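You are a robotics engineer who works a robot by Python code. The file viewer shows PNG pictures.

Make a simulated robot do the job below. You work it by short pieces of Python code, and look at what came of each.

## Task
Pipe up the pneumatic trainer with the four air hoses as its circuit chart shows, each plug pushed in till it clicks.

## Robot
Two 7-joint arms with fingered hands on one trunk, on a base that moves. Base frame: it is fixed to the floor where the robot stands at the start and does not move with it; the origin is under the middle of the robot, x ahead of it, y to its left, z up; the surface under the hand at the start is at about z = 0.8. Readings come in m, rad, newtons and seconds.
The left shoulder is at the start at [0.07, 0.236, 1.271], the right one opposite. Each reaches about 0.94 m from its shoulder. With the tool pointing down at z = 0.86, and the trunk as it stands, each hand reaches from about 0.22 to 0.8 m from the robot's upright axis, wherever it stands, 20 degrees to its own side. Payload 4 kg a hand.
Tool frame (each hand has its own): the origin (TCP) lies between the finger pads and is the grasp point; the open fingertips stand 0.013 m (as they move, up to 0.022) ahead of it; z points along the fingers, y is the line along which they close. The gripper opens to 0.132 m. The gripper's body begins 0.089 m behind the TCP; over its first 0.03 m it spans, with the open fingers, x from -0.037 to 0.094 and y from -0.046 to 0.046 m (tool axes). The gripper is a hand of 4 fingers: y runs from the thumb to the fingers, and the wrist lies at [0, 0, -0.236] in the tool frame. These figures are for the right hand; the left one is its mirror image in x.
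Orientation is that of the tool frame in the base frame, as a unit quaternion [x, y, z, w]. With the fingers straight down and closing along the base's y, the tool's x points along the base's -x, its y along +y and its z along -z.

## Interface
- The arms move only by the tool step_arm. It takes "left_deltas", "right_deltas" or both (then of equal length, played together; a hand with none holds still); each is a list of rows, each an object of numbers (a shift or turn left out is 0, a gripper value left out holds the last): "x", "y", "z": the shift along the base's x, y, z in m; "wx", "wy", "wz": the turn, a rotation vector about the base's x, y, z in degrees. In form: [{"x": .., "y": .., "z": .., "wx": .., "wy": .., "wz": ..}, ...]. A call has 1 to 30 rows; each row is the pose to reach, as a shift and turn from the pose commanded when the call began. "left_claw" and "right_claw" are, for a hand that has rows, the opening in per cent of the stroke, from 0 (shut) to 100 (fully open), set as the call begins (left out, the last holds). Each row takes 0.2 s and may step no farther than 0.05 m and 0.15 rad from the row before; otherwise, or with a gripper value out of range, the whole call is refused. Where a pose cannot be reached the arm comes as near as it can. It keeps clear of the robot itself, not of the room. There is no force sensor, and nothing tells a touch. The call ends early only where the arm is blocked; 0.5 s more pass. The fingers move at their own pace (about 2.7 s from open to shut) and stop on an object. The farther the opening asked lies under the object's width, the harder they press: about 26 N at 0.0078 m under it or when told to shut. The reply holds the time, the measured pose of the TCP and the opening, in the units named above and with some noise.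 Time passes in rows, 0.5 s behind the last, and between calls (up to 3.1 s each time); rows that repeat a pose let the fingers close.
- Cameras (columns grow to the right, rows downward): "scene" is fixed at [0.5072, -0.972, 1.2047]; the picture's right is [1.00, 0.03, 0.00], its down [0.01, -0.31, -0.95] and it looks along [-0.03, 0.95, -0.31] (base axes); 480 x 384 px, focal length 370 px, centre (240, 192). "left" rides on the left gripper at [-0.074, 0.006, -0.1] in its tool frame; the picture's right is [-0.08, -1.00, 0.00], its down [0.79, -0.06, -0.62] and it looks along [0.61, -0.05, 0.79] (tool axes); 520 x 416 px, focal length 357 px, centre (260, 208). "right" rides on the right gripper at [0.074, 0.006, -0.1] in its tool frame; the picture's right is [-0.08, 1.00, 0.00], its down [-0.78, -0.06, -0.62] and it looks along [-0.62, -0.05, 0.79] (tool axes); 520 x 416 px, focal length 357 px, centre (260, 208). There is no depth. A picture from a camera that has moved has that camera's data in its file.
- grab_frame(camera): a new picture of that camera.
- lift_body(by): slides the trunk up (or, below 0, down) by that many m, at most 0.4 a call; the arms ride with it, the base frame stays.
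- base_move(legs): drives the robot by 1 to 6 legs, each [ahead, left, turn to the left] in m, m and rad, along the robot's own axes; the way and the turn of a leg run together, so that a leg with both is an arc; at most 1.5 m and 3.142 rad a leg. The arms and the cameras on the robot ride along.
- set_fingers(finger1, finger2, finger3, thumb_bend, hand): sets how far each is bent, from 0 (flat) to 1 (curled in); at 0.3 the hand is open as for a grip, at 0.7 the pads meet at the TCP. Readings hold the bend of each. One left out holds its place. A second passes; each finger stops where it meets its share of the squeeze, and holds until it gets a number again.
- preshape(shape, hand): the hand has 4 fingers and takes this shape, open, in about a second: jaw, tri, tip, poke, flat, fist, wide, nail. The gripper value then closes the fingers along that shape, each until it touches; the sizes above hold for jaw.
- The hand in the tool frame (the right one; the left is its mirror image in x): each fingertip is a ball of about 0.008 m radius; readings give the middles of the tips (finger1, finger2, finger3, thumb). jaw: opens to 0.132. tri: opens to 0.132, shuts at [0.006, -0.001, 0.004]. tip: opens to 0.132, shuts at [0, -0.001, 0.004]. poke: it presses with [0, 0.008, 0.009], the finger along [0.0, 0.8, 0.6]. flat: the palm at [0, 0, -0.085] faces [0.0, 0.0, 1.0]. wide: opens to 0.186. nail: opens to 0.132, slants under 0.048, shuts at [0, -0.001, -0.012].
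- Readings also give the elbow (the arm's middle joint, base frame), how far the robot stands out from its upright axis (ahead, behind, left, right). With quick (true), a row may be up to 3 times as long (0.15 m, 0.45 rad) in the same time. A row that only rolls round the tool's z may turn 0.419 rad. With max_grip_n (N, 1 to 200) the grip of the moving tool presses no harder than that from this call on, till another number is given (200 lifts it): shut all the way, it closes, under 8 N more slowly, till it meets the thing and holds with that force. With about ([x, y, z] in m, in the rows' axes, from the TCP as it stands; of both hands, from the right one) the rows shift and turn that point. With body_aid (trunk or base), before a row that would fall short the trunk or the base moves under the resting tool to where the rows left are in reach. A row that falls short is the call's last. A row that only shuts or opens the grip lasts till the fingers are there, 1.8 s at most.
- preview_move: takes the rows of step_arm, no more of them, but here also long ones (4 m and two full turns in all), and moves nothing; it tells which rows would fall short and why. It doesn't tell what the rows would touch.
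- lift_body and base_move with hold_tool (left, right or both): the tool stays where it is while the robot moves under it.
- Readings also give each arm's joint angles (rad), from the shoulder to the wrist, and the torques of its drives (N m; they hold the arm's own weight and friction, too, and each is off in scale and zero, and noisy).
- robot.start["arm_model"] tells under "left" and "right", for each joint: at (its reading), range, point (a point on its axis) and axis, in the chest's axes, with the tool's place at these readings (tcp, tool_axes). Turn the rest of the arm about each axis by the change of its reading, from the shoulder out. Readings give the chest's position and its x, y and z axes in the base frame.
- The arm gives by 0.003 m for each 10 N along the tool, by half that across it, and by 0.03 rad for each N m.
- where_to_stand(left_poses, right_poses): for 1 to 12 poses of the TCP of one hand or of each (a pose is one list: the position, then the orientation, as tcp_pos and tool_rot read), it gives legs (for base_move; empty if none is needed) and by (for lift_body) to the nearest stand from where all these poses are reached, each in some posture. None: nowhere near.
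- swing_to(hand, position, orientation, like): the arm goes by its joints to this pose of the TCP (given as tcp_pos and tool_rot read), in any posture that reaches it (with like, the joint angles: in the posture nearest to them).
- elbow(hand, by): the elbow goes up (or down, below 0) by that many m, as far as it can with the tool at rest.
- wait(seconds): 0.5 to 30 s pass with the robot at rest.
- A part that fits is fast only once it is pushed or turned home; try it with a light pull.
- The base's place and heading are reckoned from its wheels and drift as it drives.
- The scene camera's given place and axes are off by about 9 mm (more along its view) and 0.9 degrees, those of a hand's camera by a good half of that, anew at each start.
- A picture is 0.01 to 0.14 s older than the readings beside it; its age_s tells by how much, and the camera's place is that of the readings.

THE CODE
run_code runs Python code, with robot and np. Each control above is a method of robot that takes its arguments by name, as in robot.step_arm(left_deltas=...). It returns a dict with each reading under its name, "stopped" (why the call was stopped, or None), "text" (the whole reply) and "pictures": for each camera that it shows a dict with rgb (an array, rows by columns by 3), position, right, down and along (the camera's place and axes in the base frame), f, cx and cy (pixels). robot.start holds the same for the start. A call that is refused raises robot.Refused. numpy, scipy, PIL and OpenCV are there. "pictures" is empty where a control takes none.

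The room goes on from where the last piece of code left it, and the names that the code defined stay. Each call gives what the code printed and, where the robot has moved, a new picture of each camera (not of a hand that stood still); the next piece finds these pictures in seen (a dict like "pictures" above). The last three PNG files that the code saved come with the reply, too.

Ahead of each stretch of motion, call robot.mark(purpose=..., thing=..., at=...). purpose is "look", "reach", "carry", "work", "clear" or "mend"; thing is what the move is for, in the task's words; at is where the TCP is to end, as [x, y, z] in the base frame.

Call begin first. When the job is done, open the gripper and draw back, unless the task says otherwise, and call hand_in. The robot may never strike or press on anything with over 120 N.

Request:
begin()

```text
The code runs in /workdir/runs/start0.
time_s: 0.0
left_tcp_pos: [0.43, 0.2258, 1.1346]
left_tool_rot: [0.001, 1.0, 0.0, 0.0]
left_gripper_width: 0.1317
left_shape: jaw
left_bend: [0.3, 0.3, 0.3, 0.3]
left_fingertips: [[-0.0235, 0.0742, 0.0049], [-0.0003, 0.0741, 0.0046], [0.0226, 0.074, 0.0056], [0.0001, -0.0759, 0.0042]]
left_joint angles: [2.361, 0.801, -1.955, 2.147, -1.461, 0.557, -1.871]
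left_joint torques: [21.4, -5.25, 5.89, -5.0, 0.01, 0.23, -0.08]
left_elbow: [0.2648, 0.4627, 1.4473]
right_tcp_pos: [0.4749, -0.1039, 1.1423]
right_tool_rot: [0.0, 1.0, -0.001, -0.001]
right_gripper_width: 0.1319
right_shape: jaw
right_bend: [0.3, 0.3, 0.3, 0.3]
right_fingertips: [[0.0228, 0.0743, 0.0053], [-0.0007, 0.0737, 0.0053], [-0.0232, 0.0742, 0.0049], [0.0, -0.0748, 0.005]]
right_joint angles: [2.208, 0.459, -1.803, 1.88, -1.461, 0.557, 1.386]
right_joint torques: [19.32, -0.13, 6.9, -4.34, -0.06, -0.01, 0.14]
right_elbow: [0.3339, -0.3627, 1.4578]
trunk travel left (down, up): [-0.75, 0.19]
robot x, y, heading: [0.0014, -0.0001, 0.001]
stands out: [0.531, 0.288, 0.542, 0.43]
chest position: [0.004, 0.0011, 1.2713]
chest axes: [[1.0, 0.0, -0.0033], [0.0, 1.0, -0.0006], [0.0033, 0.0006, 1.0]]
at 0 s; pictures: scene, right, left
```

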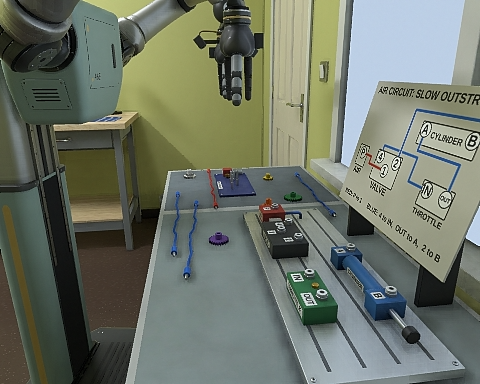

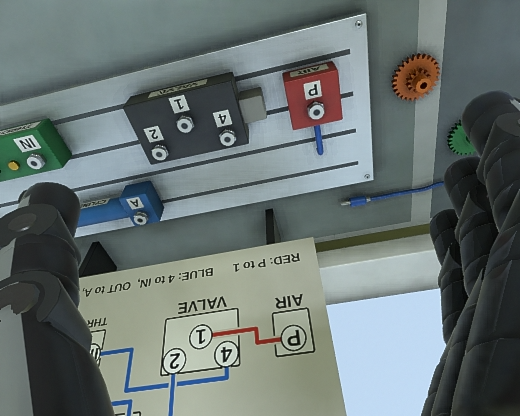

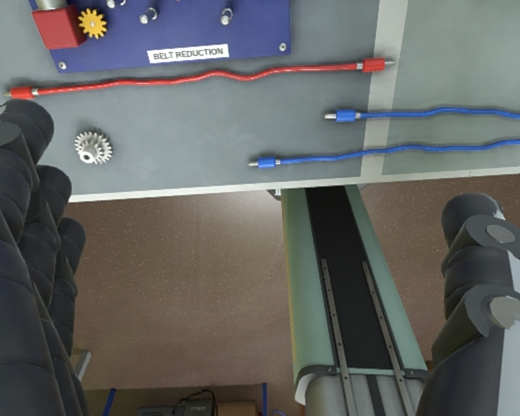

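```python
from PIL import Image
import cv2, json
print(robot.start.keys())
for k,p in robot.start['pictures'].items():
    print(k, {kk:(np.round(v,4).tolist() if kk!='rgb' else v.shape) for kk,v in p.items()})
    im=Image.fromarray(p['rgb']); im.resize((im.width*3,im.height*3),Image.LANCZOS).save(f'{k}0.png')
print(json.dumps(robot.start['arm_model'],default=lambda x:np.round(x,4).tolist()))
```

```text
dict_keys(['stopped', 'text', 'time_s', 'left_tcp_pos', 'left_tool_rot', 'left_gripper_width', 'left_shape', 'left_bend', 'left_fingertips', 'left_joint angles', 'left_joint torques', 'left_elbow', 'right_tcp_pos', 'right_tool_rot', 'right_gripper_width', 'right_shape', 'right_bend', 'right_fingertips', 'right_joint angles', 'right_joint torques', 'right_elbow', 'trunk travel left (down, up)', 'robot x, y, heading', 'stands out', 'chest position', 'chest axes', 'pictures', 'arm_model'])
scene {'position': [0.5072, -0.972, 1.2047], 'right': [0.9996, 0.0282, 0.0], 'down': [0.0086, -0.3052, -0.9522], 'along': [-0.0268, 0.9519, -0.3053], 'f': 370.0, 'cx': 240.0, 'cy': 192.0, 'age_s': 0.097, 'rgb': (384, 480, 3)}
right {'position': [0.4003, -0.0987, 1.2444], 'right': [0.0775, 0.997, -0.0008], 'down': [0.7855, -0.0606, 0.6159], 'along': [0.614, -0.0484, -0.7878], 'f': 357.1, 'cx': 260.0, 'cy': 208.0, 'age_s': 0.046, 'rgb': (416, 520, 3)}
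left {'position': [0.5051, 0.2293, 1.2355], 'right': [0.0776, -0.997, 0.0002], 'down': [-0.7835, -0.0609, 0.6184], 'along': [-0.6165, -0.0481, -0.7859], 'f': 357.1, 'cx': 260.0, 'cy': 208.0, 'age_s': 0.038, 'rgb': (416, 520, 3)}
{"left": {"at": [2.36195, 0.80146, -1.95477, 2.14588, -1.46102, 0.55606, -1.87187], "range": [[-1.15192, 2.96706], [-0.40143, 2.56563], [-2.56563, 2.56563], [0.03491, 2.51327], [-1.46608, 1.46608], [-2.00713, 2.00713], [-3.00197, 3.00197]], "point": [[0.0658, 0.1616, 0.0006], [0.0658, 0.2348, 0.0006], [0.1166, 0.3096, 0.0524], [0.2582, 0.464, 0.1798], [0.3818, 0.2108, 0.1708], [0.4217, 0.2231, 0.1043], [0.422, 0.2232, 0.0493]], "axis": [[0.0, -1.0, -0.0006], [-0.7135, -0.0004, 0.7007], [-0.4875, -0.7181, -0.4968], [0.473, 0.2611, -0.8415], [-0.8083, -0.2516, -0.5324], [-0.2968, 0.955, -0.0008], [-0.0053, -0.0008, 1.0]], "slides": [false, false, false, false, false, false, false], "tcp": [0.423, 0.2233, -0.132], "tool_axes": [[-1.0, -0.0003, -0.0053], [-0.0003, 1.0, 0.0008], [0.0053, 0.0008, -1.0]]}, "right": {"at": [2.20854, 0.45885, -1.80205, 1.87989, -1.46049, 0.55711, 1.38579], "range": [[-1.15192, 2.96706], [-0.40143, 2.56563], [-2.56563, 2.56563], [0.03491, 2.51327], [-1.46608, 1.46608], [-2.00713, 2.00713], [-3.00197, 3.00197]], "point": [[0.0658, -0.163, 0.0004], [0.0658, -0.2362, 0.0004], [0.1407, -0.2824, 0.0562], [0.3306, -0.3628, 0.1888], [0.4242, -0.097, 0.1798], [0.4654, -0.1047, 0.1134], [0.4657, -0.1047, 0.0584]], "axis": [[0.0, -1.0, -0.0006], [0.598, 0.0004, -0.8015], [0.7186, -0.4433, 0.5359], [-0.5007, 0.2051, 0.841], [0.8314, -0.1568, 0.5332], [0.1846, 0.9828, 0.0012], [0.0053, 0.0002, -1.0]], "slides": [false, false, false, false, false, false, false], "tcp": [0.4666, -0.1046, -0.1229], "tool_axes": [[-1.0, 0.0006, -0.0053],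 [0.0006, 1.0, 0.0002], [0.0053, 0.0002, -1.0]]}}
at 0 s; pictures: scene0.png, right0.png, left0.png
```

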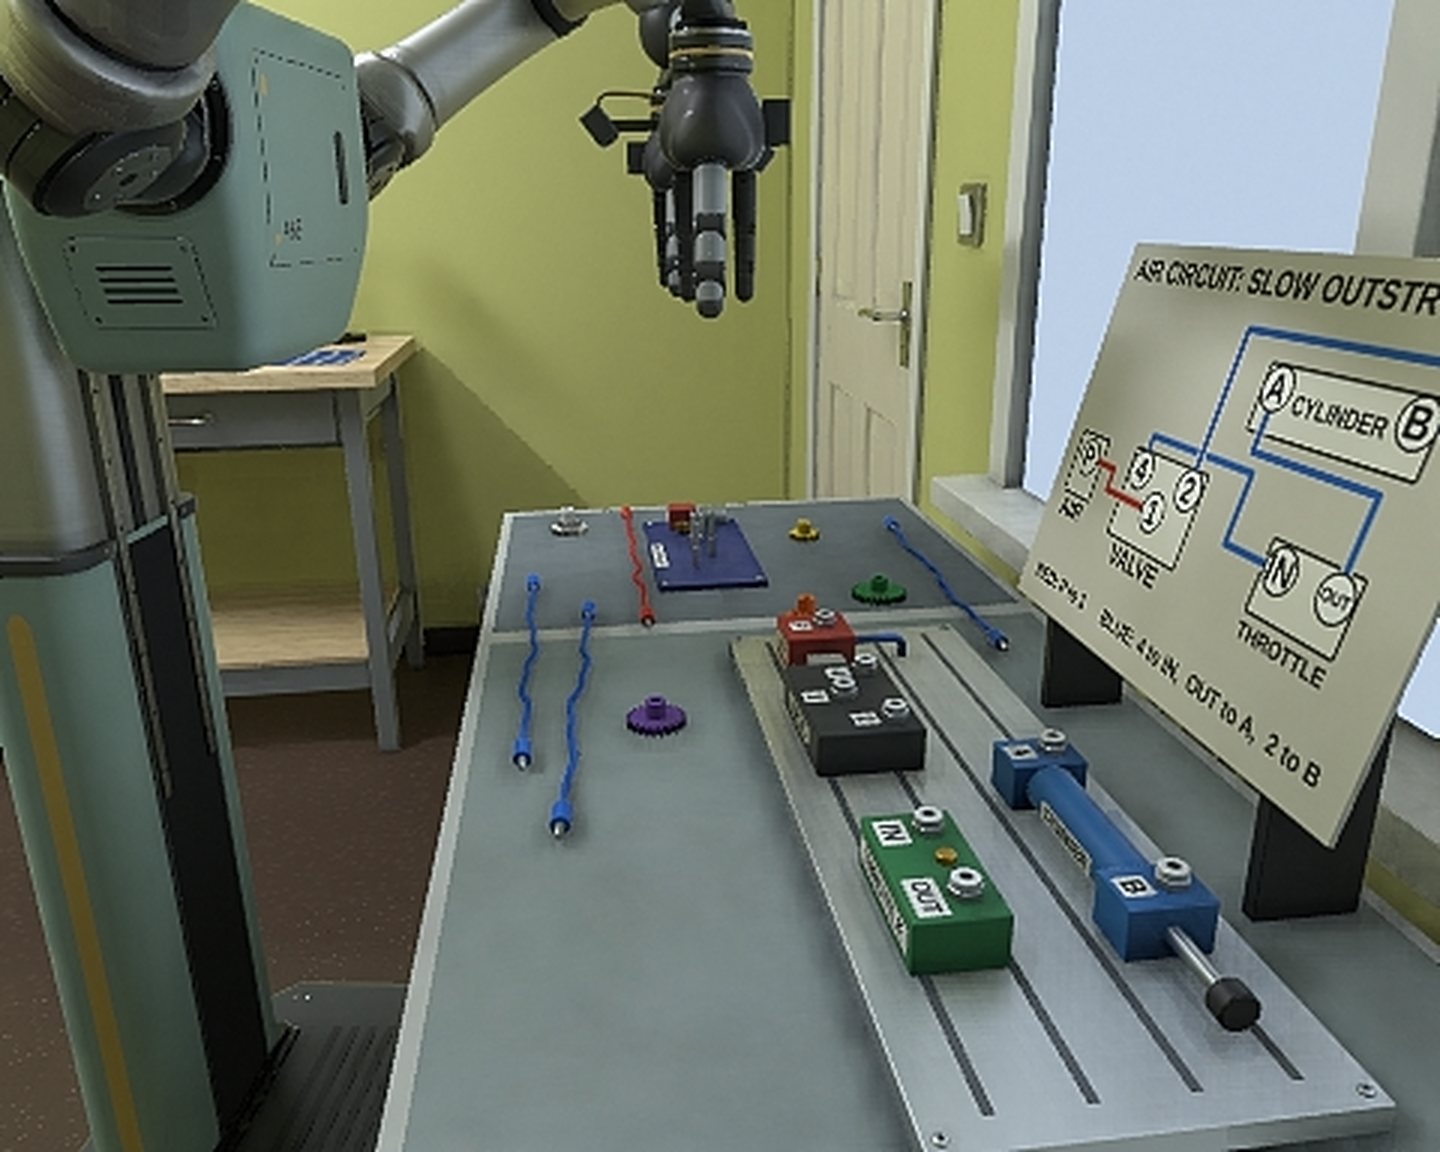

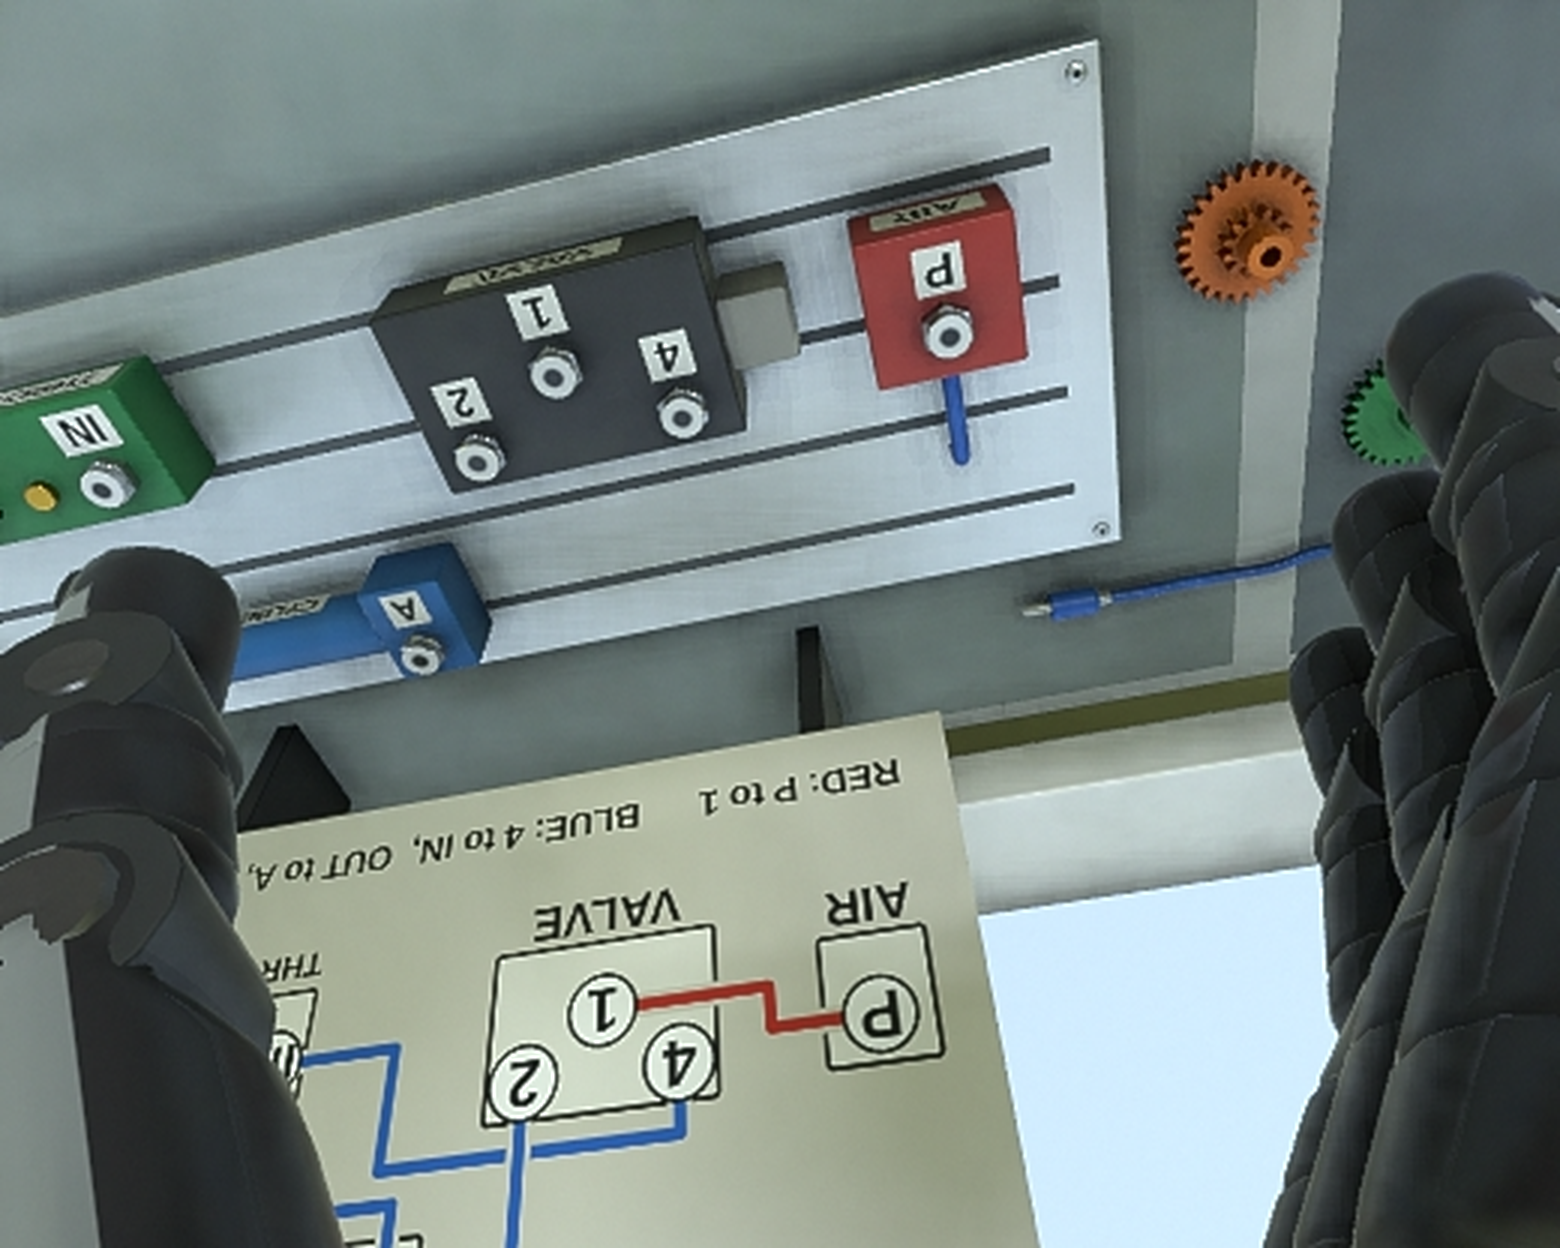

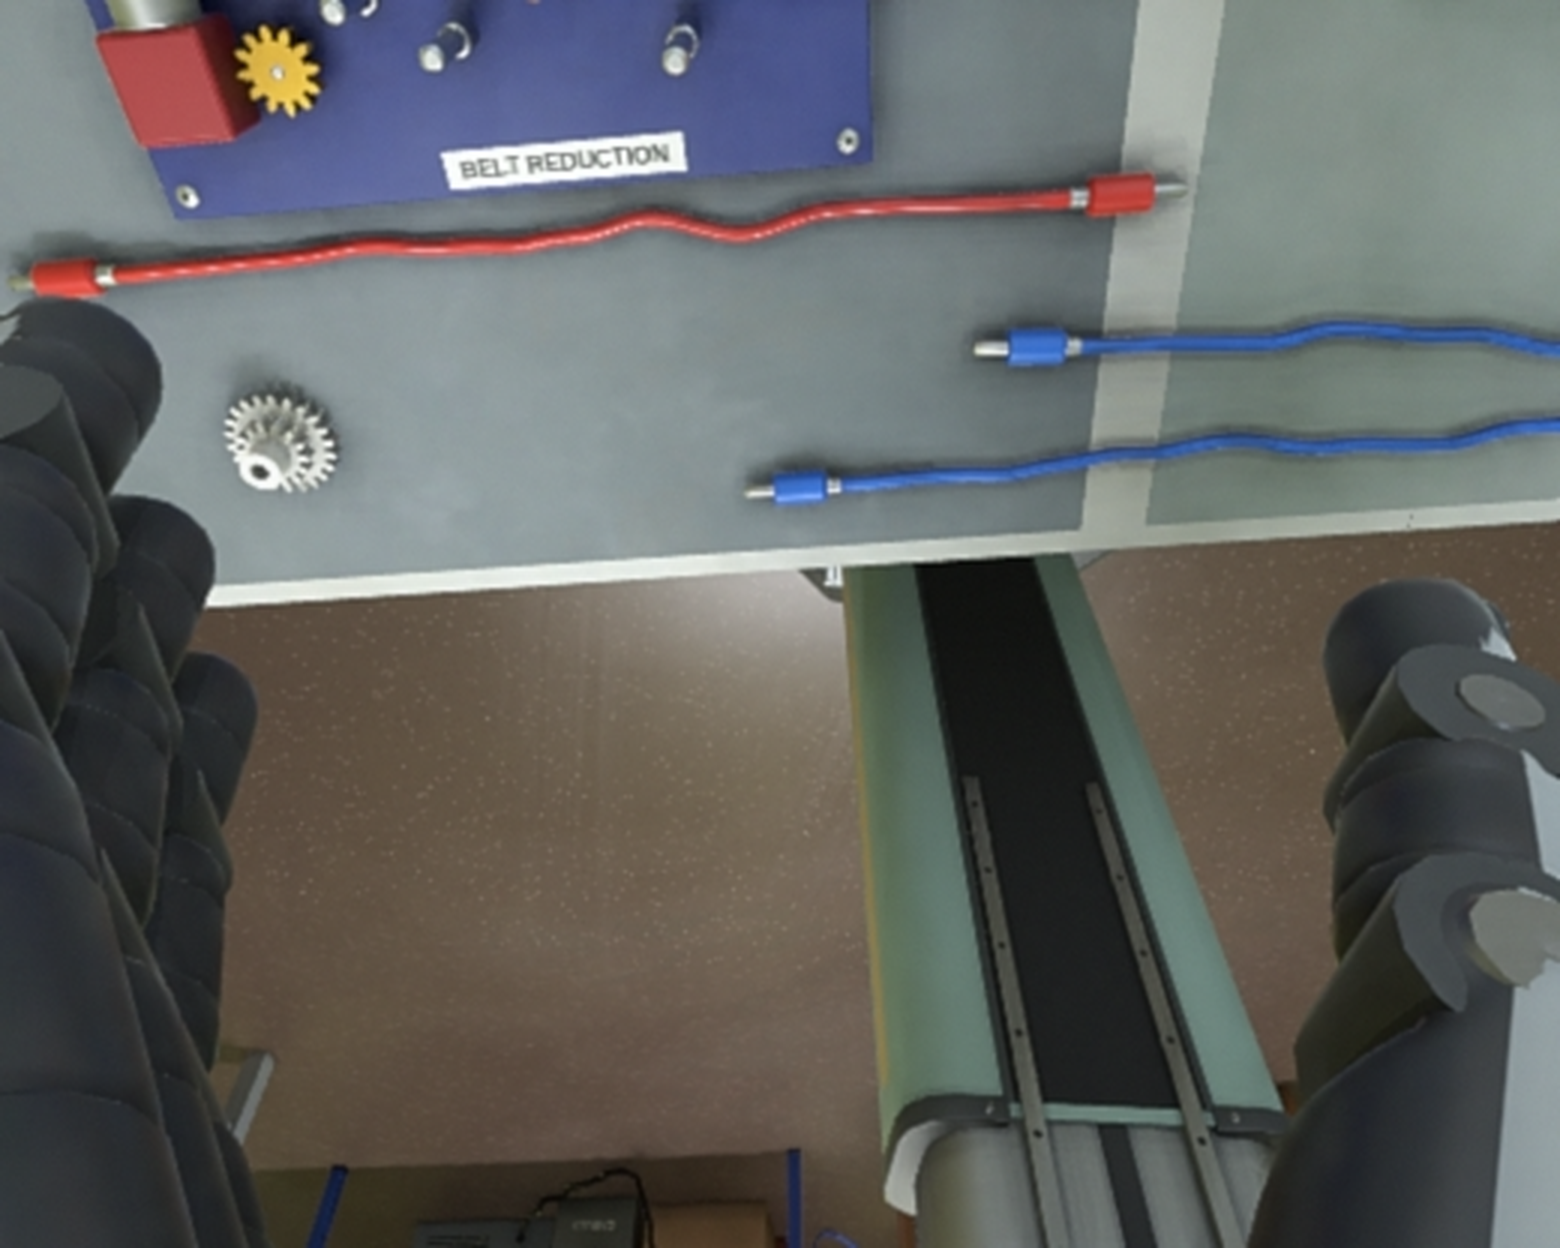

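```python
from scipy.spatial.transform import Rotation as Rot
def grab(cam,n=4):
    ps=[robot.grab_frame(camera=cam)['pictures'][cam] for _ in range(n)]
    p=dict(ps[-1]); p['rgb']=np.mean([q['rgb'].astype(float) for q in ps],0).round().astype(np.uint8)
    for k in ['position','right','down','along']:
        p[k]=np.mean([np.array(q[k]) for q in ps],0)
    return p
def ray(p,u,v):
    d=np.array(p['along'])+np.array(p['right'])*(u-p['cx'])/p['f']+np.array(p['down'])*(v-p['cy'])/p['f']
    return np.array(p['position']),d/np.linalg.norm(d)
def onz(p,u,v,z):
    o,d=ray(p,u,v); return o+d*(z-o[2])/d[2]
def proj(p,X):
    d=np.array(X)-np.array(p['position']); z=d@np.array(p['along'])
    return np.array([p['cx']+p['f']*(d@np.array(p['right']))/z,p['cy']+p['f']*(d@np.array(p['down']))/z])
def tri(*obs):
    A=np.zeros((3,3));b=np.zeros(3);rs=[]
    for p,u,v in obs:
        o,d=ray(p,u,v);M=np.eye(3)-np.outer(d,d);A+=M;b+=M@o;rs.append((o,M))
    X=np.linalg.solve(A,b); return X,[float(np.linalg.norm(M@(X-o))) for o,M in rs]
def crop(p,x0,y0,x1,y1,s,name,grid=10,pts=None):
    from PIL import ImageDraw
    im=Image.fromarray(p['rgb']).crop((x0,y0,x1,y1)).resize(((x1-x0)*s,(y1-y0)*s),Image.BICUBIC)
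    d=ImageDraw.Draw(im)
    if grid:
        for x in range((x0//grid+1)*grid,x1,grid):
            d.line([((x-x0)*s,0),((x-x0)*s,8)],fill=(255,255,0)); d.text(((x-x0)*s+2,8),str(x),fill=(255,255,0))
        for y in range((y0//grid+1)*grid,y1,grid):
            d.line([(0,(y-y0)*s),(8,(y-y0)*s)],fill=(255,255,0)); d.text((10,(y-y0)*s-4),str(y),fill=(255,255,0))
    if pts is not None:
        for q in pts:
            x,y=(q[0]-x0)*s,(q[1]-y0)*s
            d.line([(x-5,y),(x+5,y)],fill=(255,0,255)); d.line([(x,y-5),(x,y+5)],fill=(255,0,255))
    if name: im.save(name)
    return im
np.set_printoptions(precision=4,suppress=True,linewidth=160)
S0=grab('scene',6);R0=grab('right',6);L0=grab('left',6)
r=robot.grab_frame(camera='scene'); print(r['text'])
crop(S0,150,150,360,300,7,'a.png'); crop(S0,240,180,480,384,6,'b.png'); crop(R0,0,50,400,240,4,'c.png',20)
```

```text
taken
at 0 s; pictures: a.png, b.png, c.png
```

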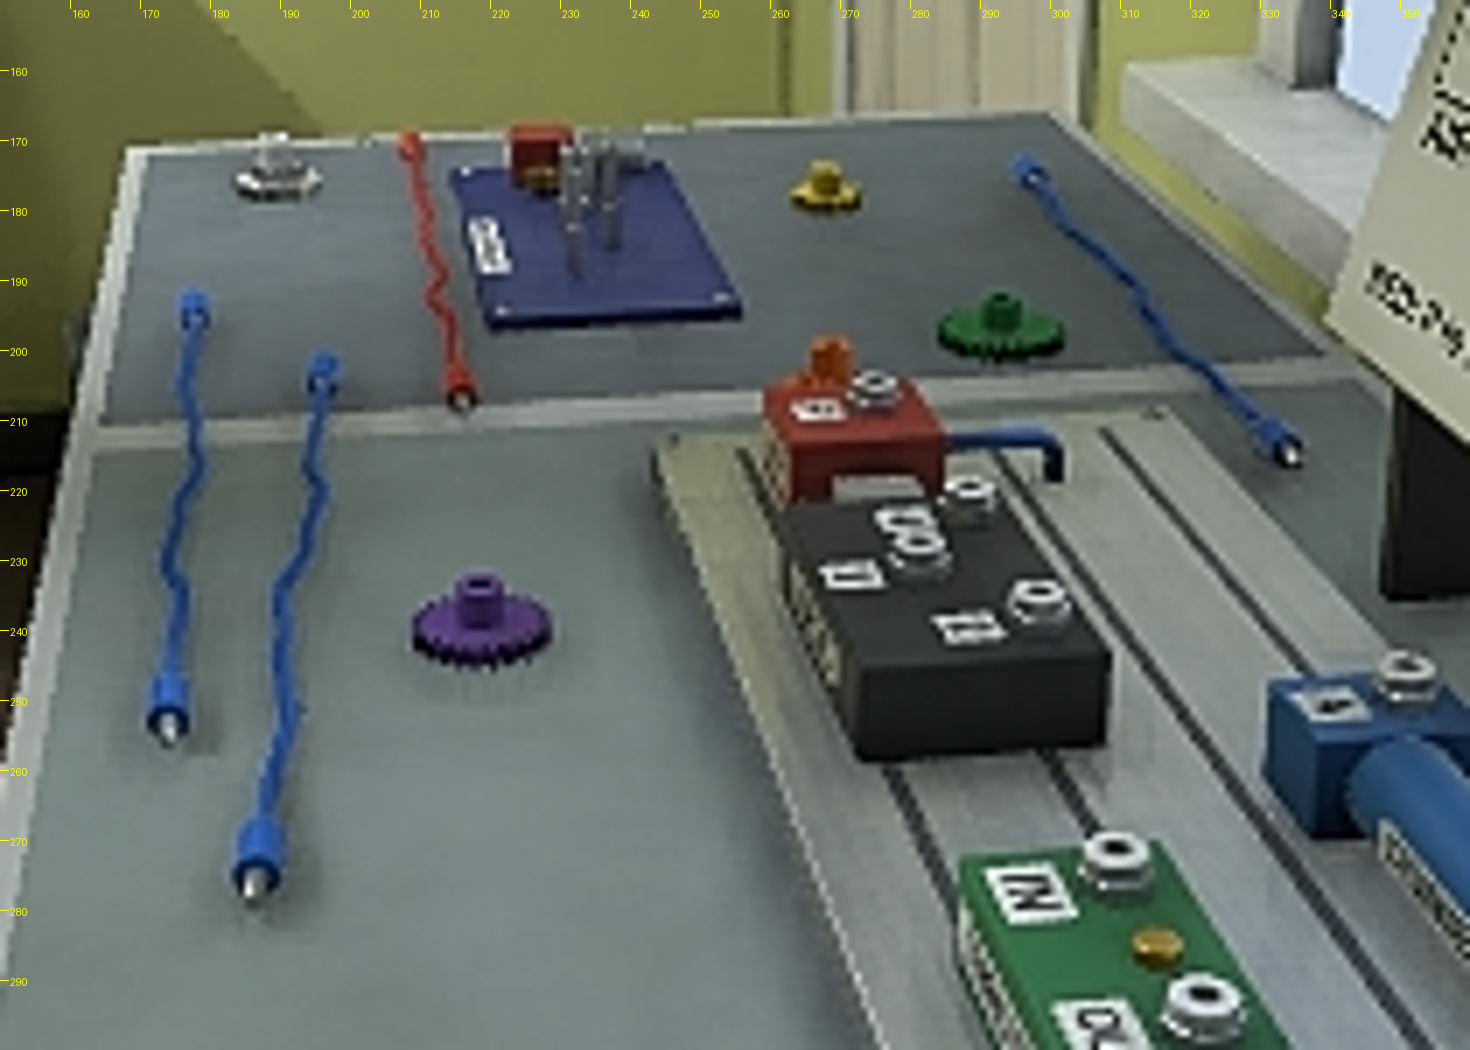

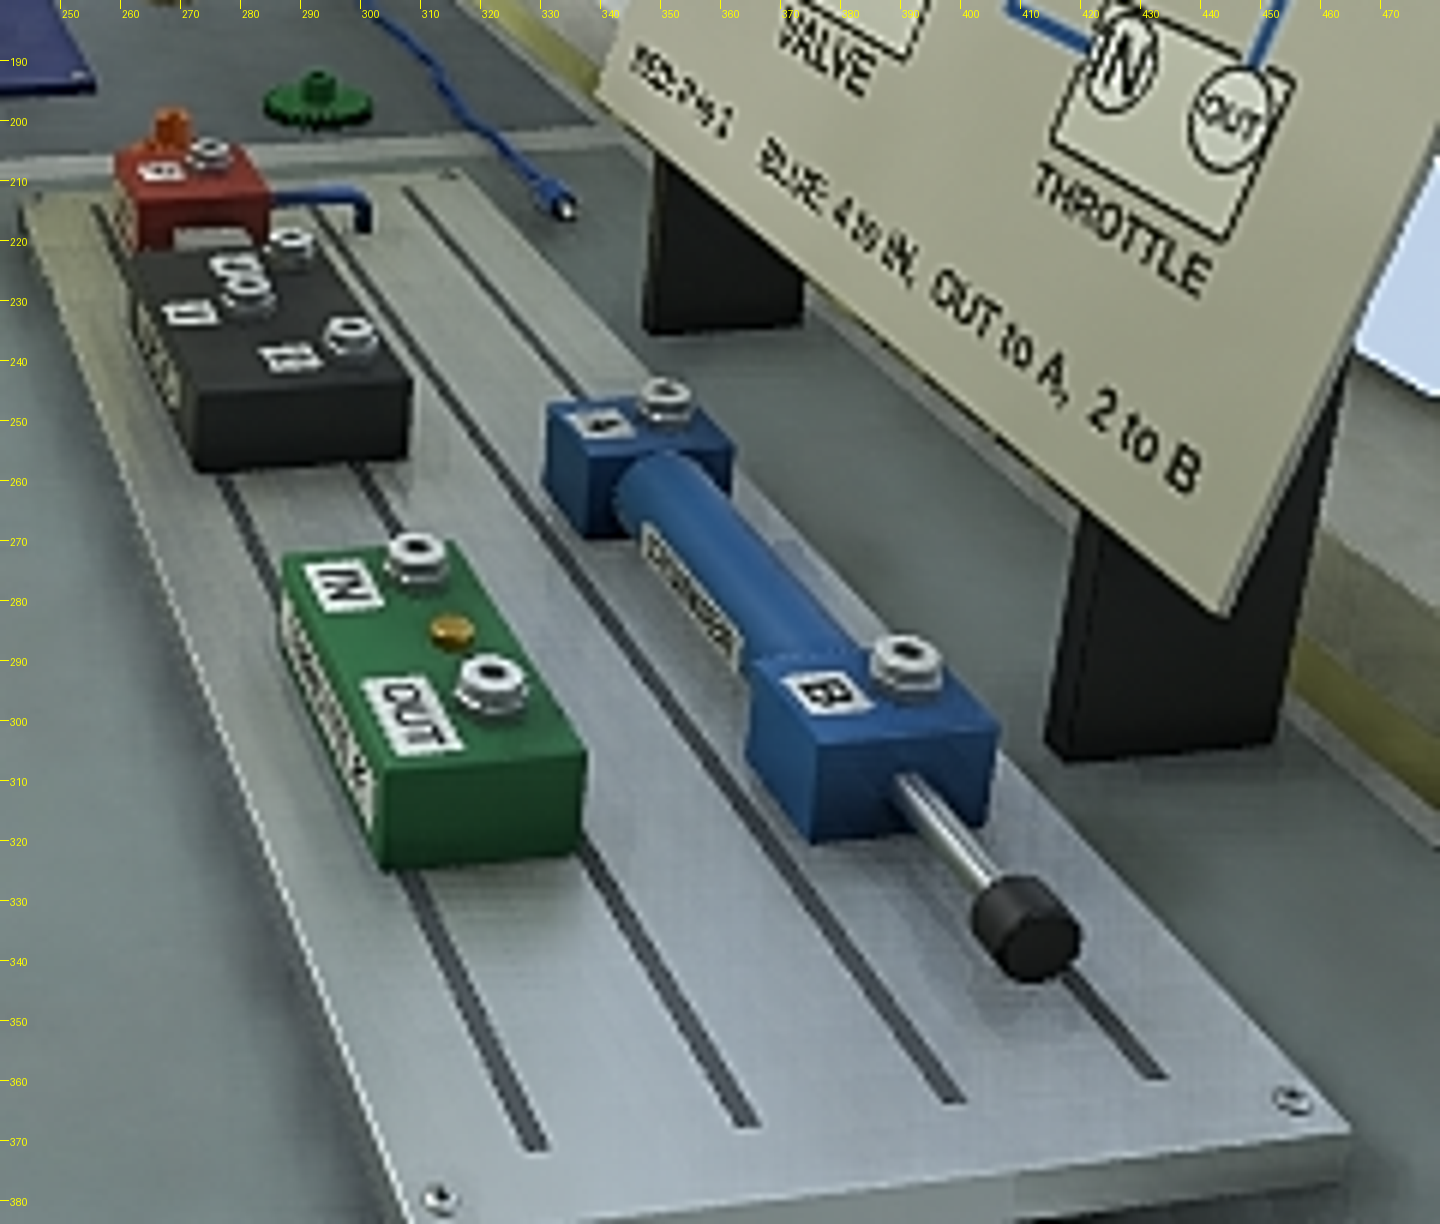

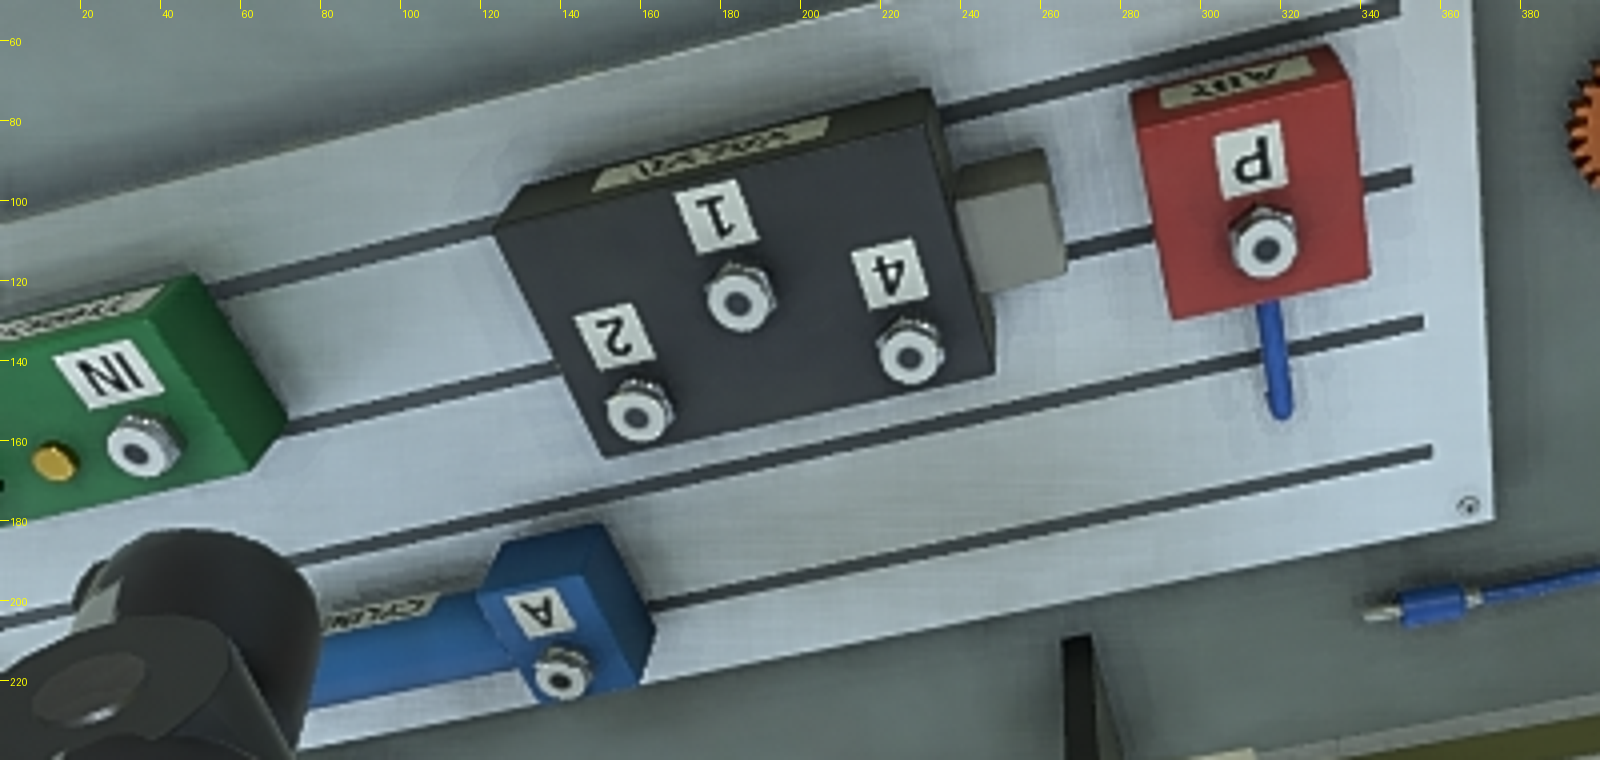

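```python
rp={'P':(316.5,112.25),'1':(184.5,125.5),'4':(227.5,139.25),'2':(159,154),'IN':(33.75,163.25),'A':(140,220.25)}
sp={'P':(274.9,204.6),'4':(288.3,219.6),'1':(281.1,227.3),'2':(298.6,234.6),'IN':(309.4,271.1),'OUT':(322,292),'A':(351,244.9),'B':(391.3,288.8)}
for k in rp: print(k,tri((R0,*rp[k]),(S0,*sp[k])))
for k in sp: print(k,onz(S0,*sp[k],0.85))
# plugs
lp={'red_far':(66/3,280/3),'red_near':(1121/3,194/3),'b2_far':(1037/3,348/3),'b1_far':(800/3,488/3)}
spl={'red_far':(208.4,170.6),'red_near':(215.6,205.3),'b2_far':(196.3,202.7),'b1_far':(177.7,193.8),'b1_near':(174,250.3),'b2_near':(186.9,272),'b3_far':(297,174.3),'b3_near':(332.5,213)}
for k in lp: print(k,tri((L0,*lp[k]),(S0,*spl[k])), onz(L0,*lp[k],0.807))
print(tri((R0,358.3,201.3),(S0,*spl['b3_near'])),onz(R0,358.3,201.3,0.807))
for k in spl: print(k,onz(S0,*spl[k],0.807))
crop(L0,300,40,420,140,10,'a.png');crop(L0,230,130,330,190,10,'b.png')
```

```text
P (array([ 0.5686, -0.0489,  0.8721]), [0.005434285259548872, 0.005434285259549006])
1 (array([ 0.5734, -0.1973,  0.8709]), [0.005464051844788948, 0.005464051844788922])
4 (array([ 0.5942, -0.1511,  0.871 ]), [0.005460765575930294, 0.005460765575930166])
2 (array([ 0.608 , -0.2357,  0.8702]), [0.005833029616038085, 0.005833029616038455])
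IN (array([ 0.6082, -0.3909,  0.8706]), [0.005491205853467993, 0.0054912058534678])
A (array([ 0.7073, -0.2878,  0.8714]), [0.006021095878825814, 0.006021095878825714])
P [0.5784 0.0196 0.85  ]
4 [ 0.6055 -0.0928  0.85  ]
1 [ 0.5834 -0.143   0.85  ]
2 [ 0.6205 -0.1845  0.85  ]
IN [ 0.6205 -0.3503  0.85  ]
OUT [ 0.6314 -0.42    0.85  ]
A [ 0.7276 -0.2354  0.85  ]
B [ 0.753  -0.4067  0.85  ]
red_far (array([0.3345, 0.4929, 0.8265]), [0.0022354947381335167, 0.0022354947381334625]) [0.3238 0.5061 0.807 ]
red_near (array([0.3983, 0.0929, 0.8208]), [0.004261680860207761, 0.004261680860207806]) [0.3902 0.088  0.807 ]
b2_far (array([0.3367, 0.1112, 0.8227]), [0.004181121934592111, 0.0041811219345920855]) [0.3256 0.1062 0.807 ]
b1_far (array([0.2623, 0.2012, 0.8219]), [0.0033541154293055203, 0.0033541154293055997]) [0.2495 0.2001 0.807 ]
(array([0.7382, 0.0234, 0.8204]), [0.0069574930369618515, 0.006957493036961718]) [0.7398 0.0256 0.807 ]
red_far [0.3281 0.5651 0.807 ]
red_near [0.399 0.128 0.807]
b2_far [0.3344 0.1509 0.807 ]
b1_far [0.2569 0.2415 0.807 ]
b1_near [ 0.3292 -0.187   0.807 ]
b2_near [ 0.3762 -0.2859  0.807 ]
b3_far [0.7013 0.5145 0.807 ]
b3_near [0.7547 0.0701 0.807 ]
at 0 s; pictures: a.png, b.png
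```

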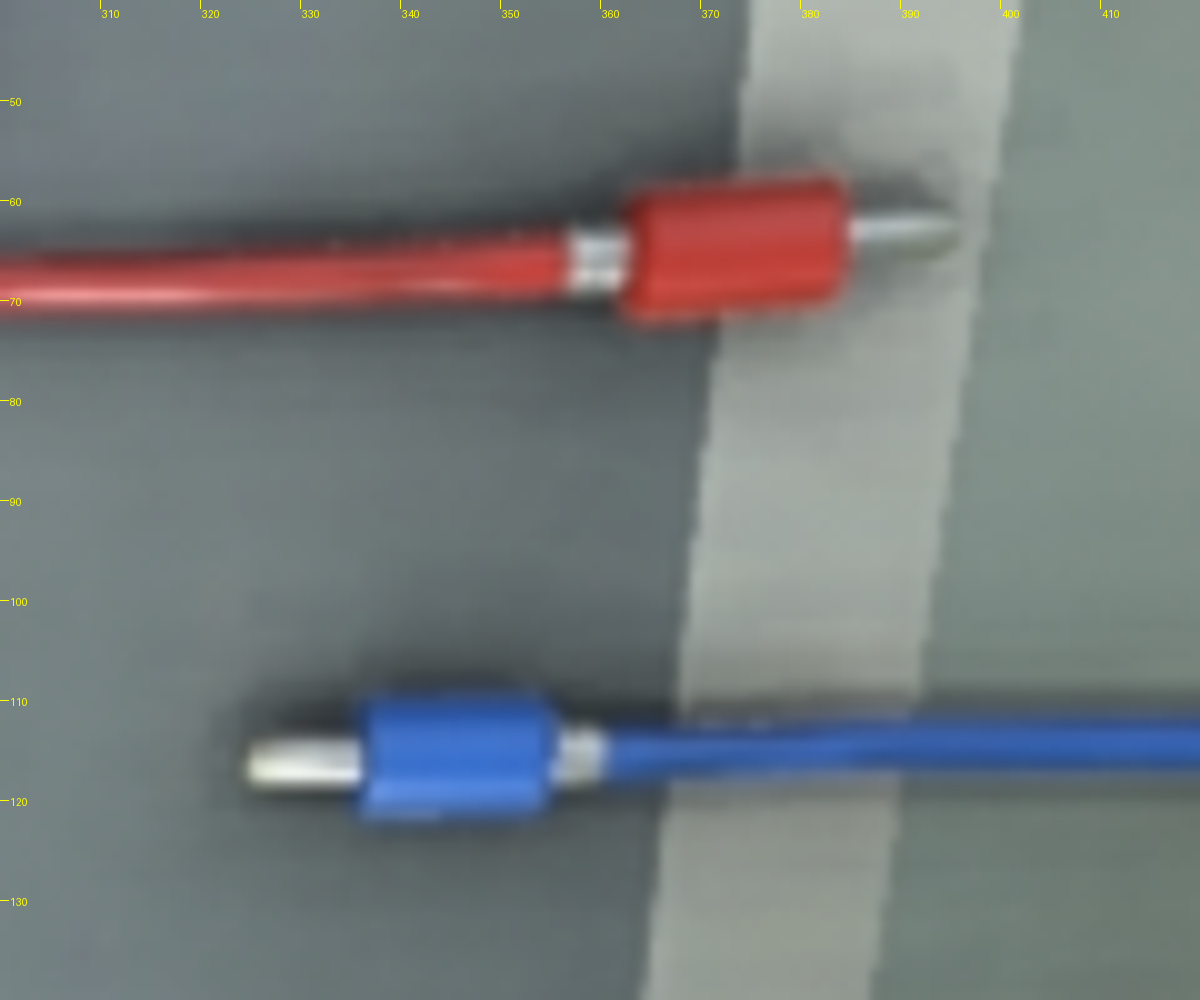

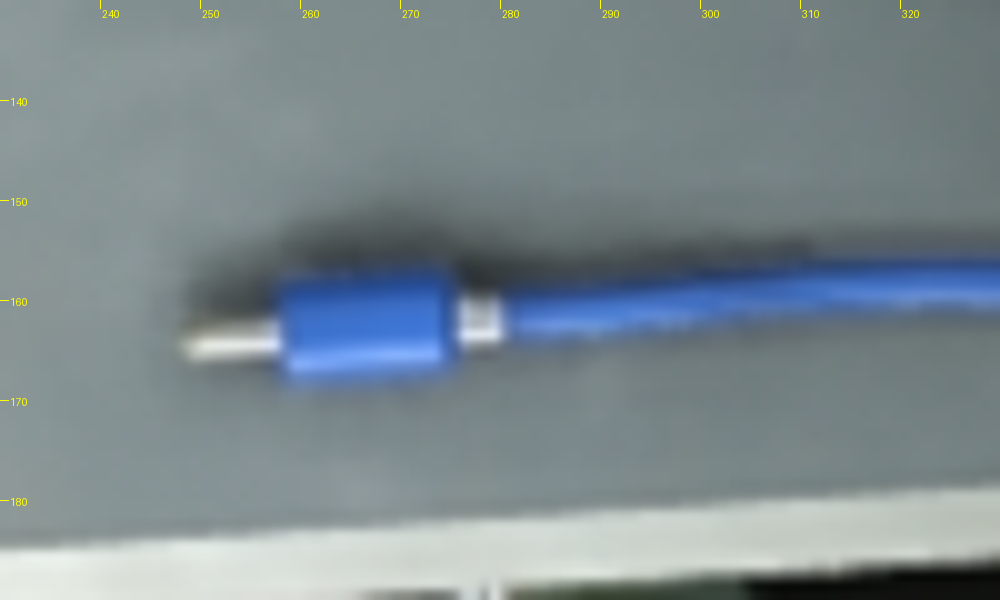

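```python
from scipy.optimize import least_squares
AM=robot.start['arm_model']
def fk(side,q,chest=(0.004,0.0011,1.2713),CR=np.eye(3),full=False):
    m=AM[side]; R=np.eye(3); t=np.zeros(3); pts=[]
    for i in range(7):
        p=np.array(m['point'][i]); a=np.array(m['axis'][i]); a=a/np.linalg.norm(a)
        pts.append(R@p+t)
        Ri=Rot.from_rotvec(a*(q[i]-m['at'][i])).as_matrix()
        t=R@(p-Ri@p)+t; R=R@Ri
    P=CR@(R@np.array(m['tcp'])+t)+np.array(chest); RR=CR@R@np.array(m['tool_axes']).T
    if full: return P,RR,[CR@x+np.array(chest) for x in pts]
    return P,RR
for s in ['left','right']:
    print(fk(s,robot.start[s+'_joint angles'],CR=np.array(robot.start['chest axes']).T,full=True))
crop(R0,240,0,520,300,5,'a.png',20); crop(S0,320,60,480,330,5,'b.png'); crop(L0,0,0,520,220,3,'c.png',20)
```

```text
(array([0.4259, 0.2242, 1.1372]), array([[-1.    , -0.    , -0.0003],
       [-0.    ,  1.    ,  0.0009],
       [ 0.0003,  0.0009, -1.    ]]), [array([0.0698, 0.1627, 1.2716]), array([0.0698, 0.2359, 1.2715]), array([0.1208, 0.3107, 1.3231]), array([0.263 , 0.4651, 1.4499]), array([0.3863, 0.2118, 1.4402]), array([0.4259, 0.224 , 1.3735]), array([0.4259, 0.2241, 1.3185])])
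(array([ 0.4701, -0.104 ,  1.1464]), array([[-1.    ,  0.0016,  0.001 ],
       [ 0.0016,  1.    , -0.0015],
       [-0.001 , -0.0015, -1.    ]]), [array([ 0.0698, -0.1619,  1.2716]), array([ 0.0698, -0.2351,  1.2716]), array([ 0.1449, -0.2813,  1.3272]), array([ 0.3353, -0.3616,  1.459 ]), array([ 0.429 , -0.0959,  1.4493]), array([ 0.4699, -0.1037,  1.3827]), array([ 0.47  , -0.1038,  1.3277])])
at 0 s; pictures: a.png, b.png, c.png
```

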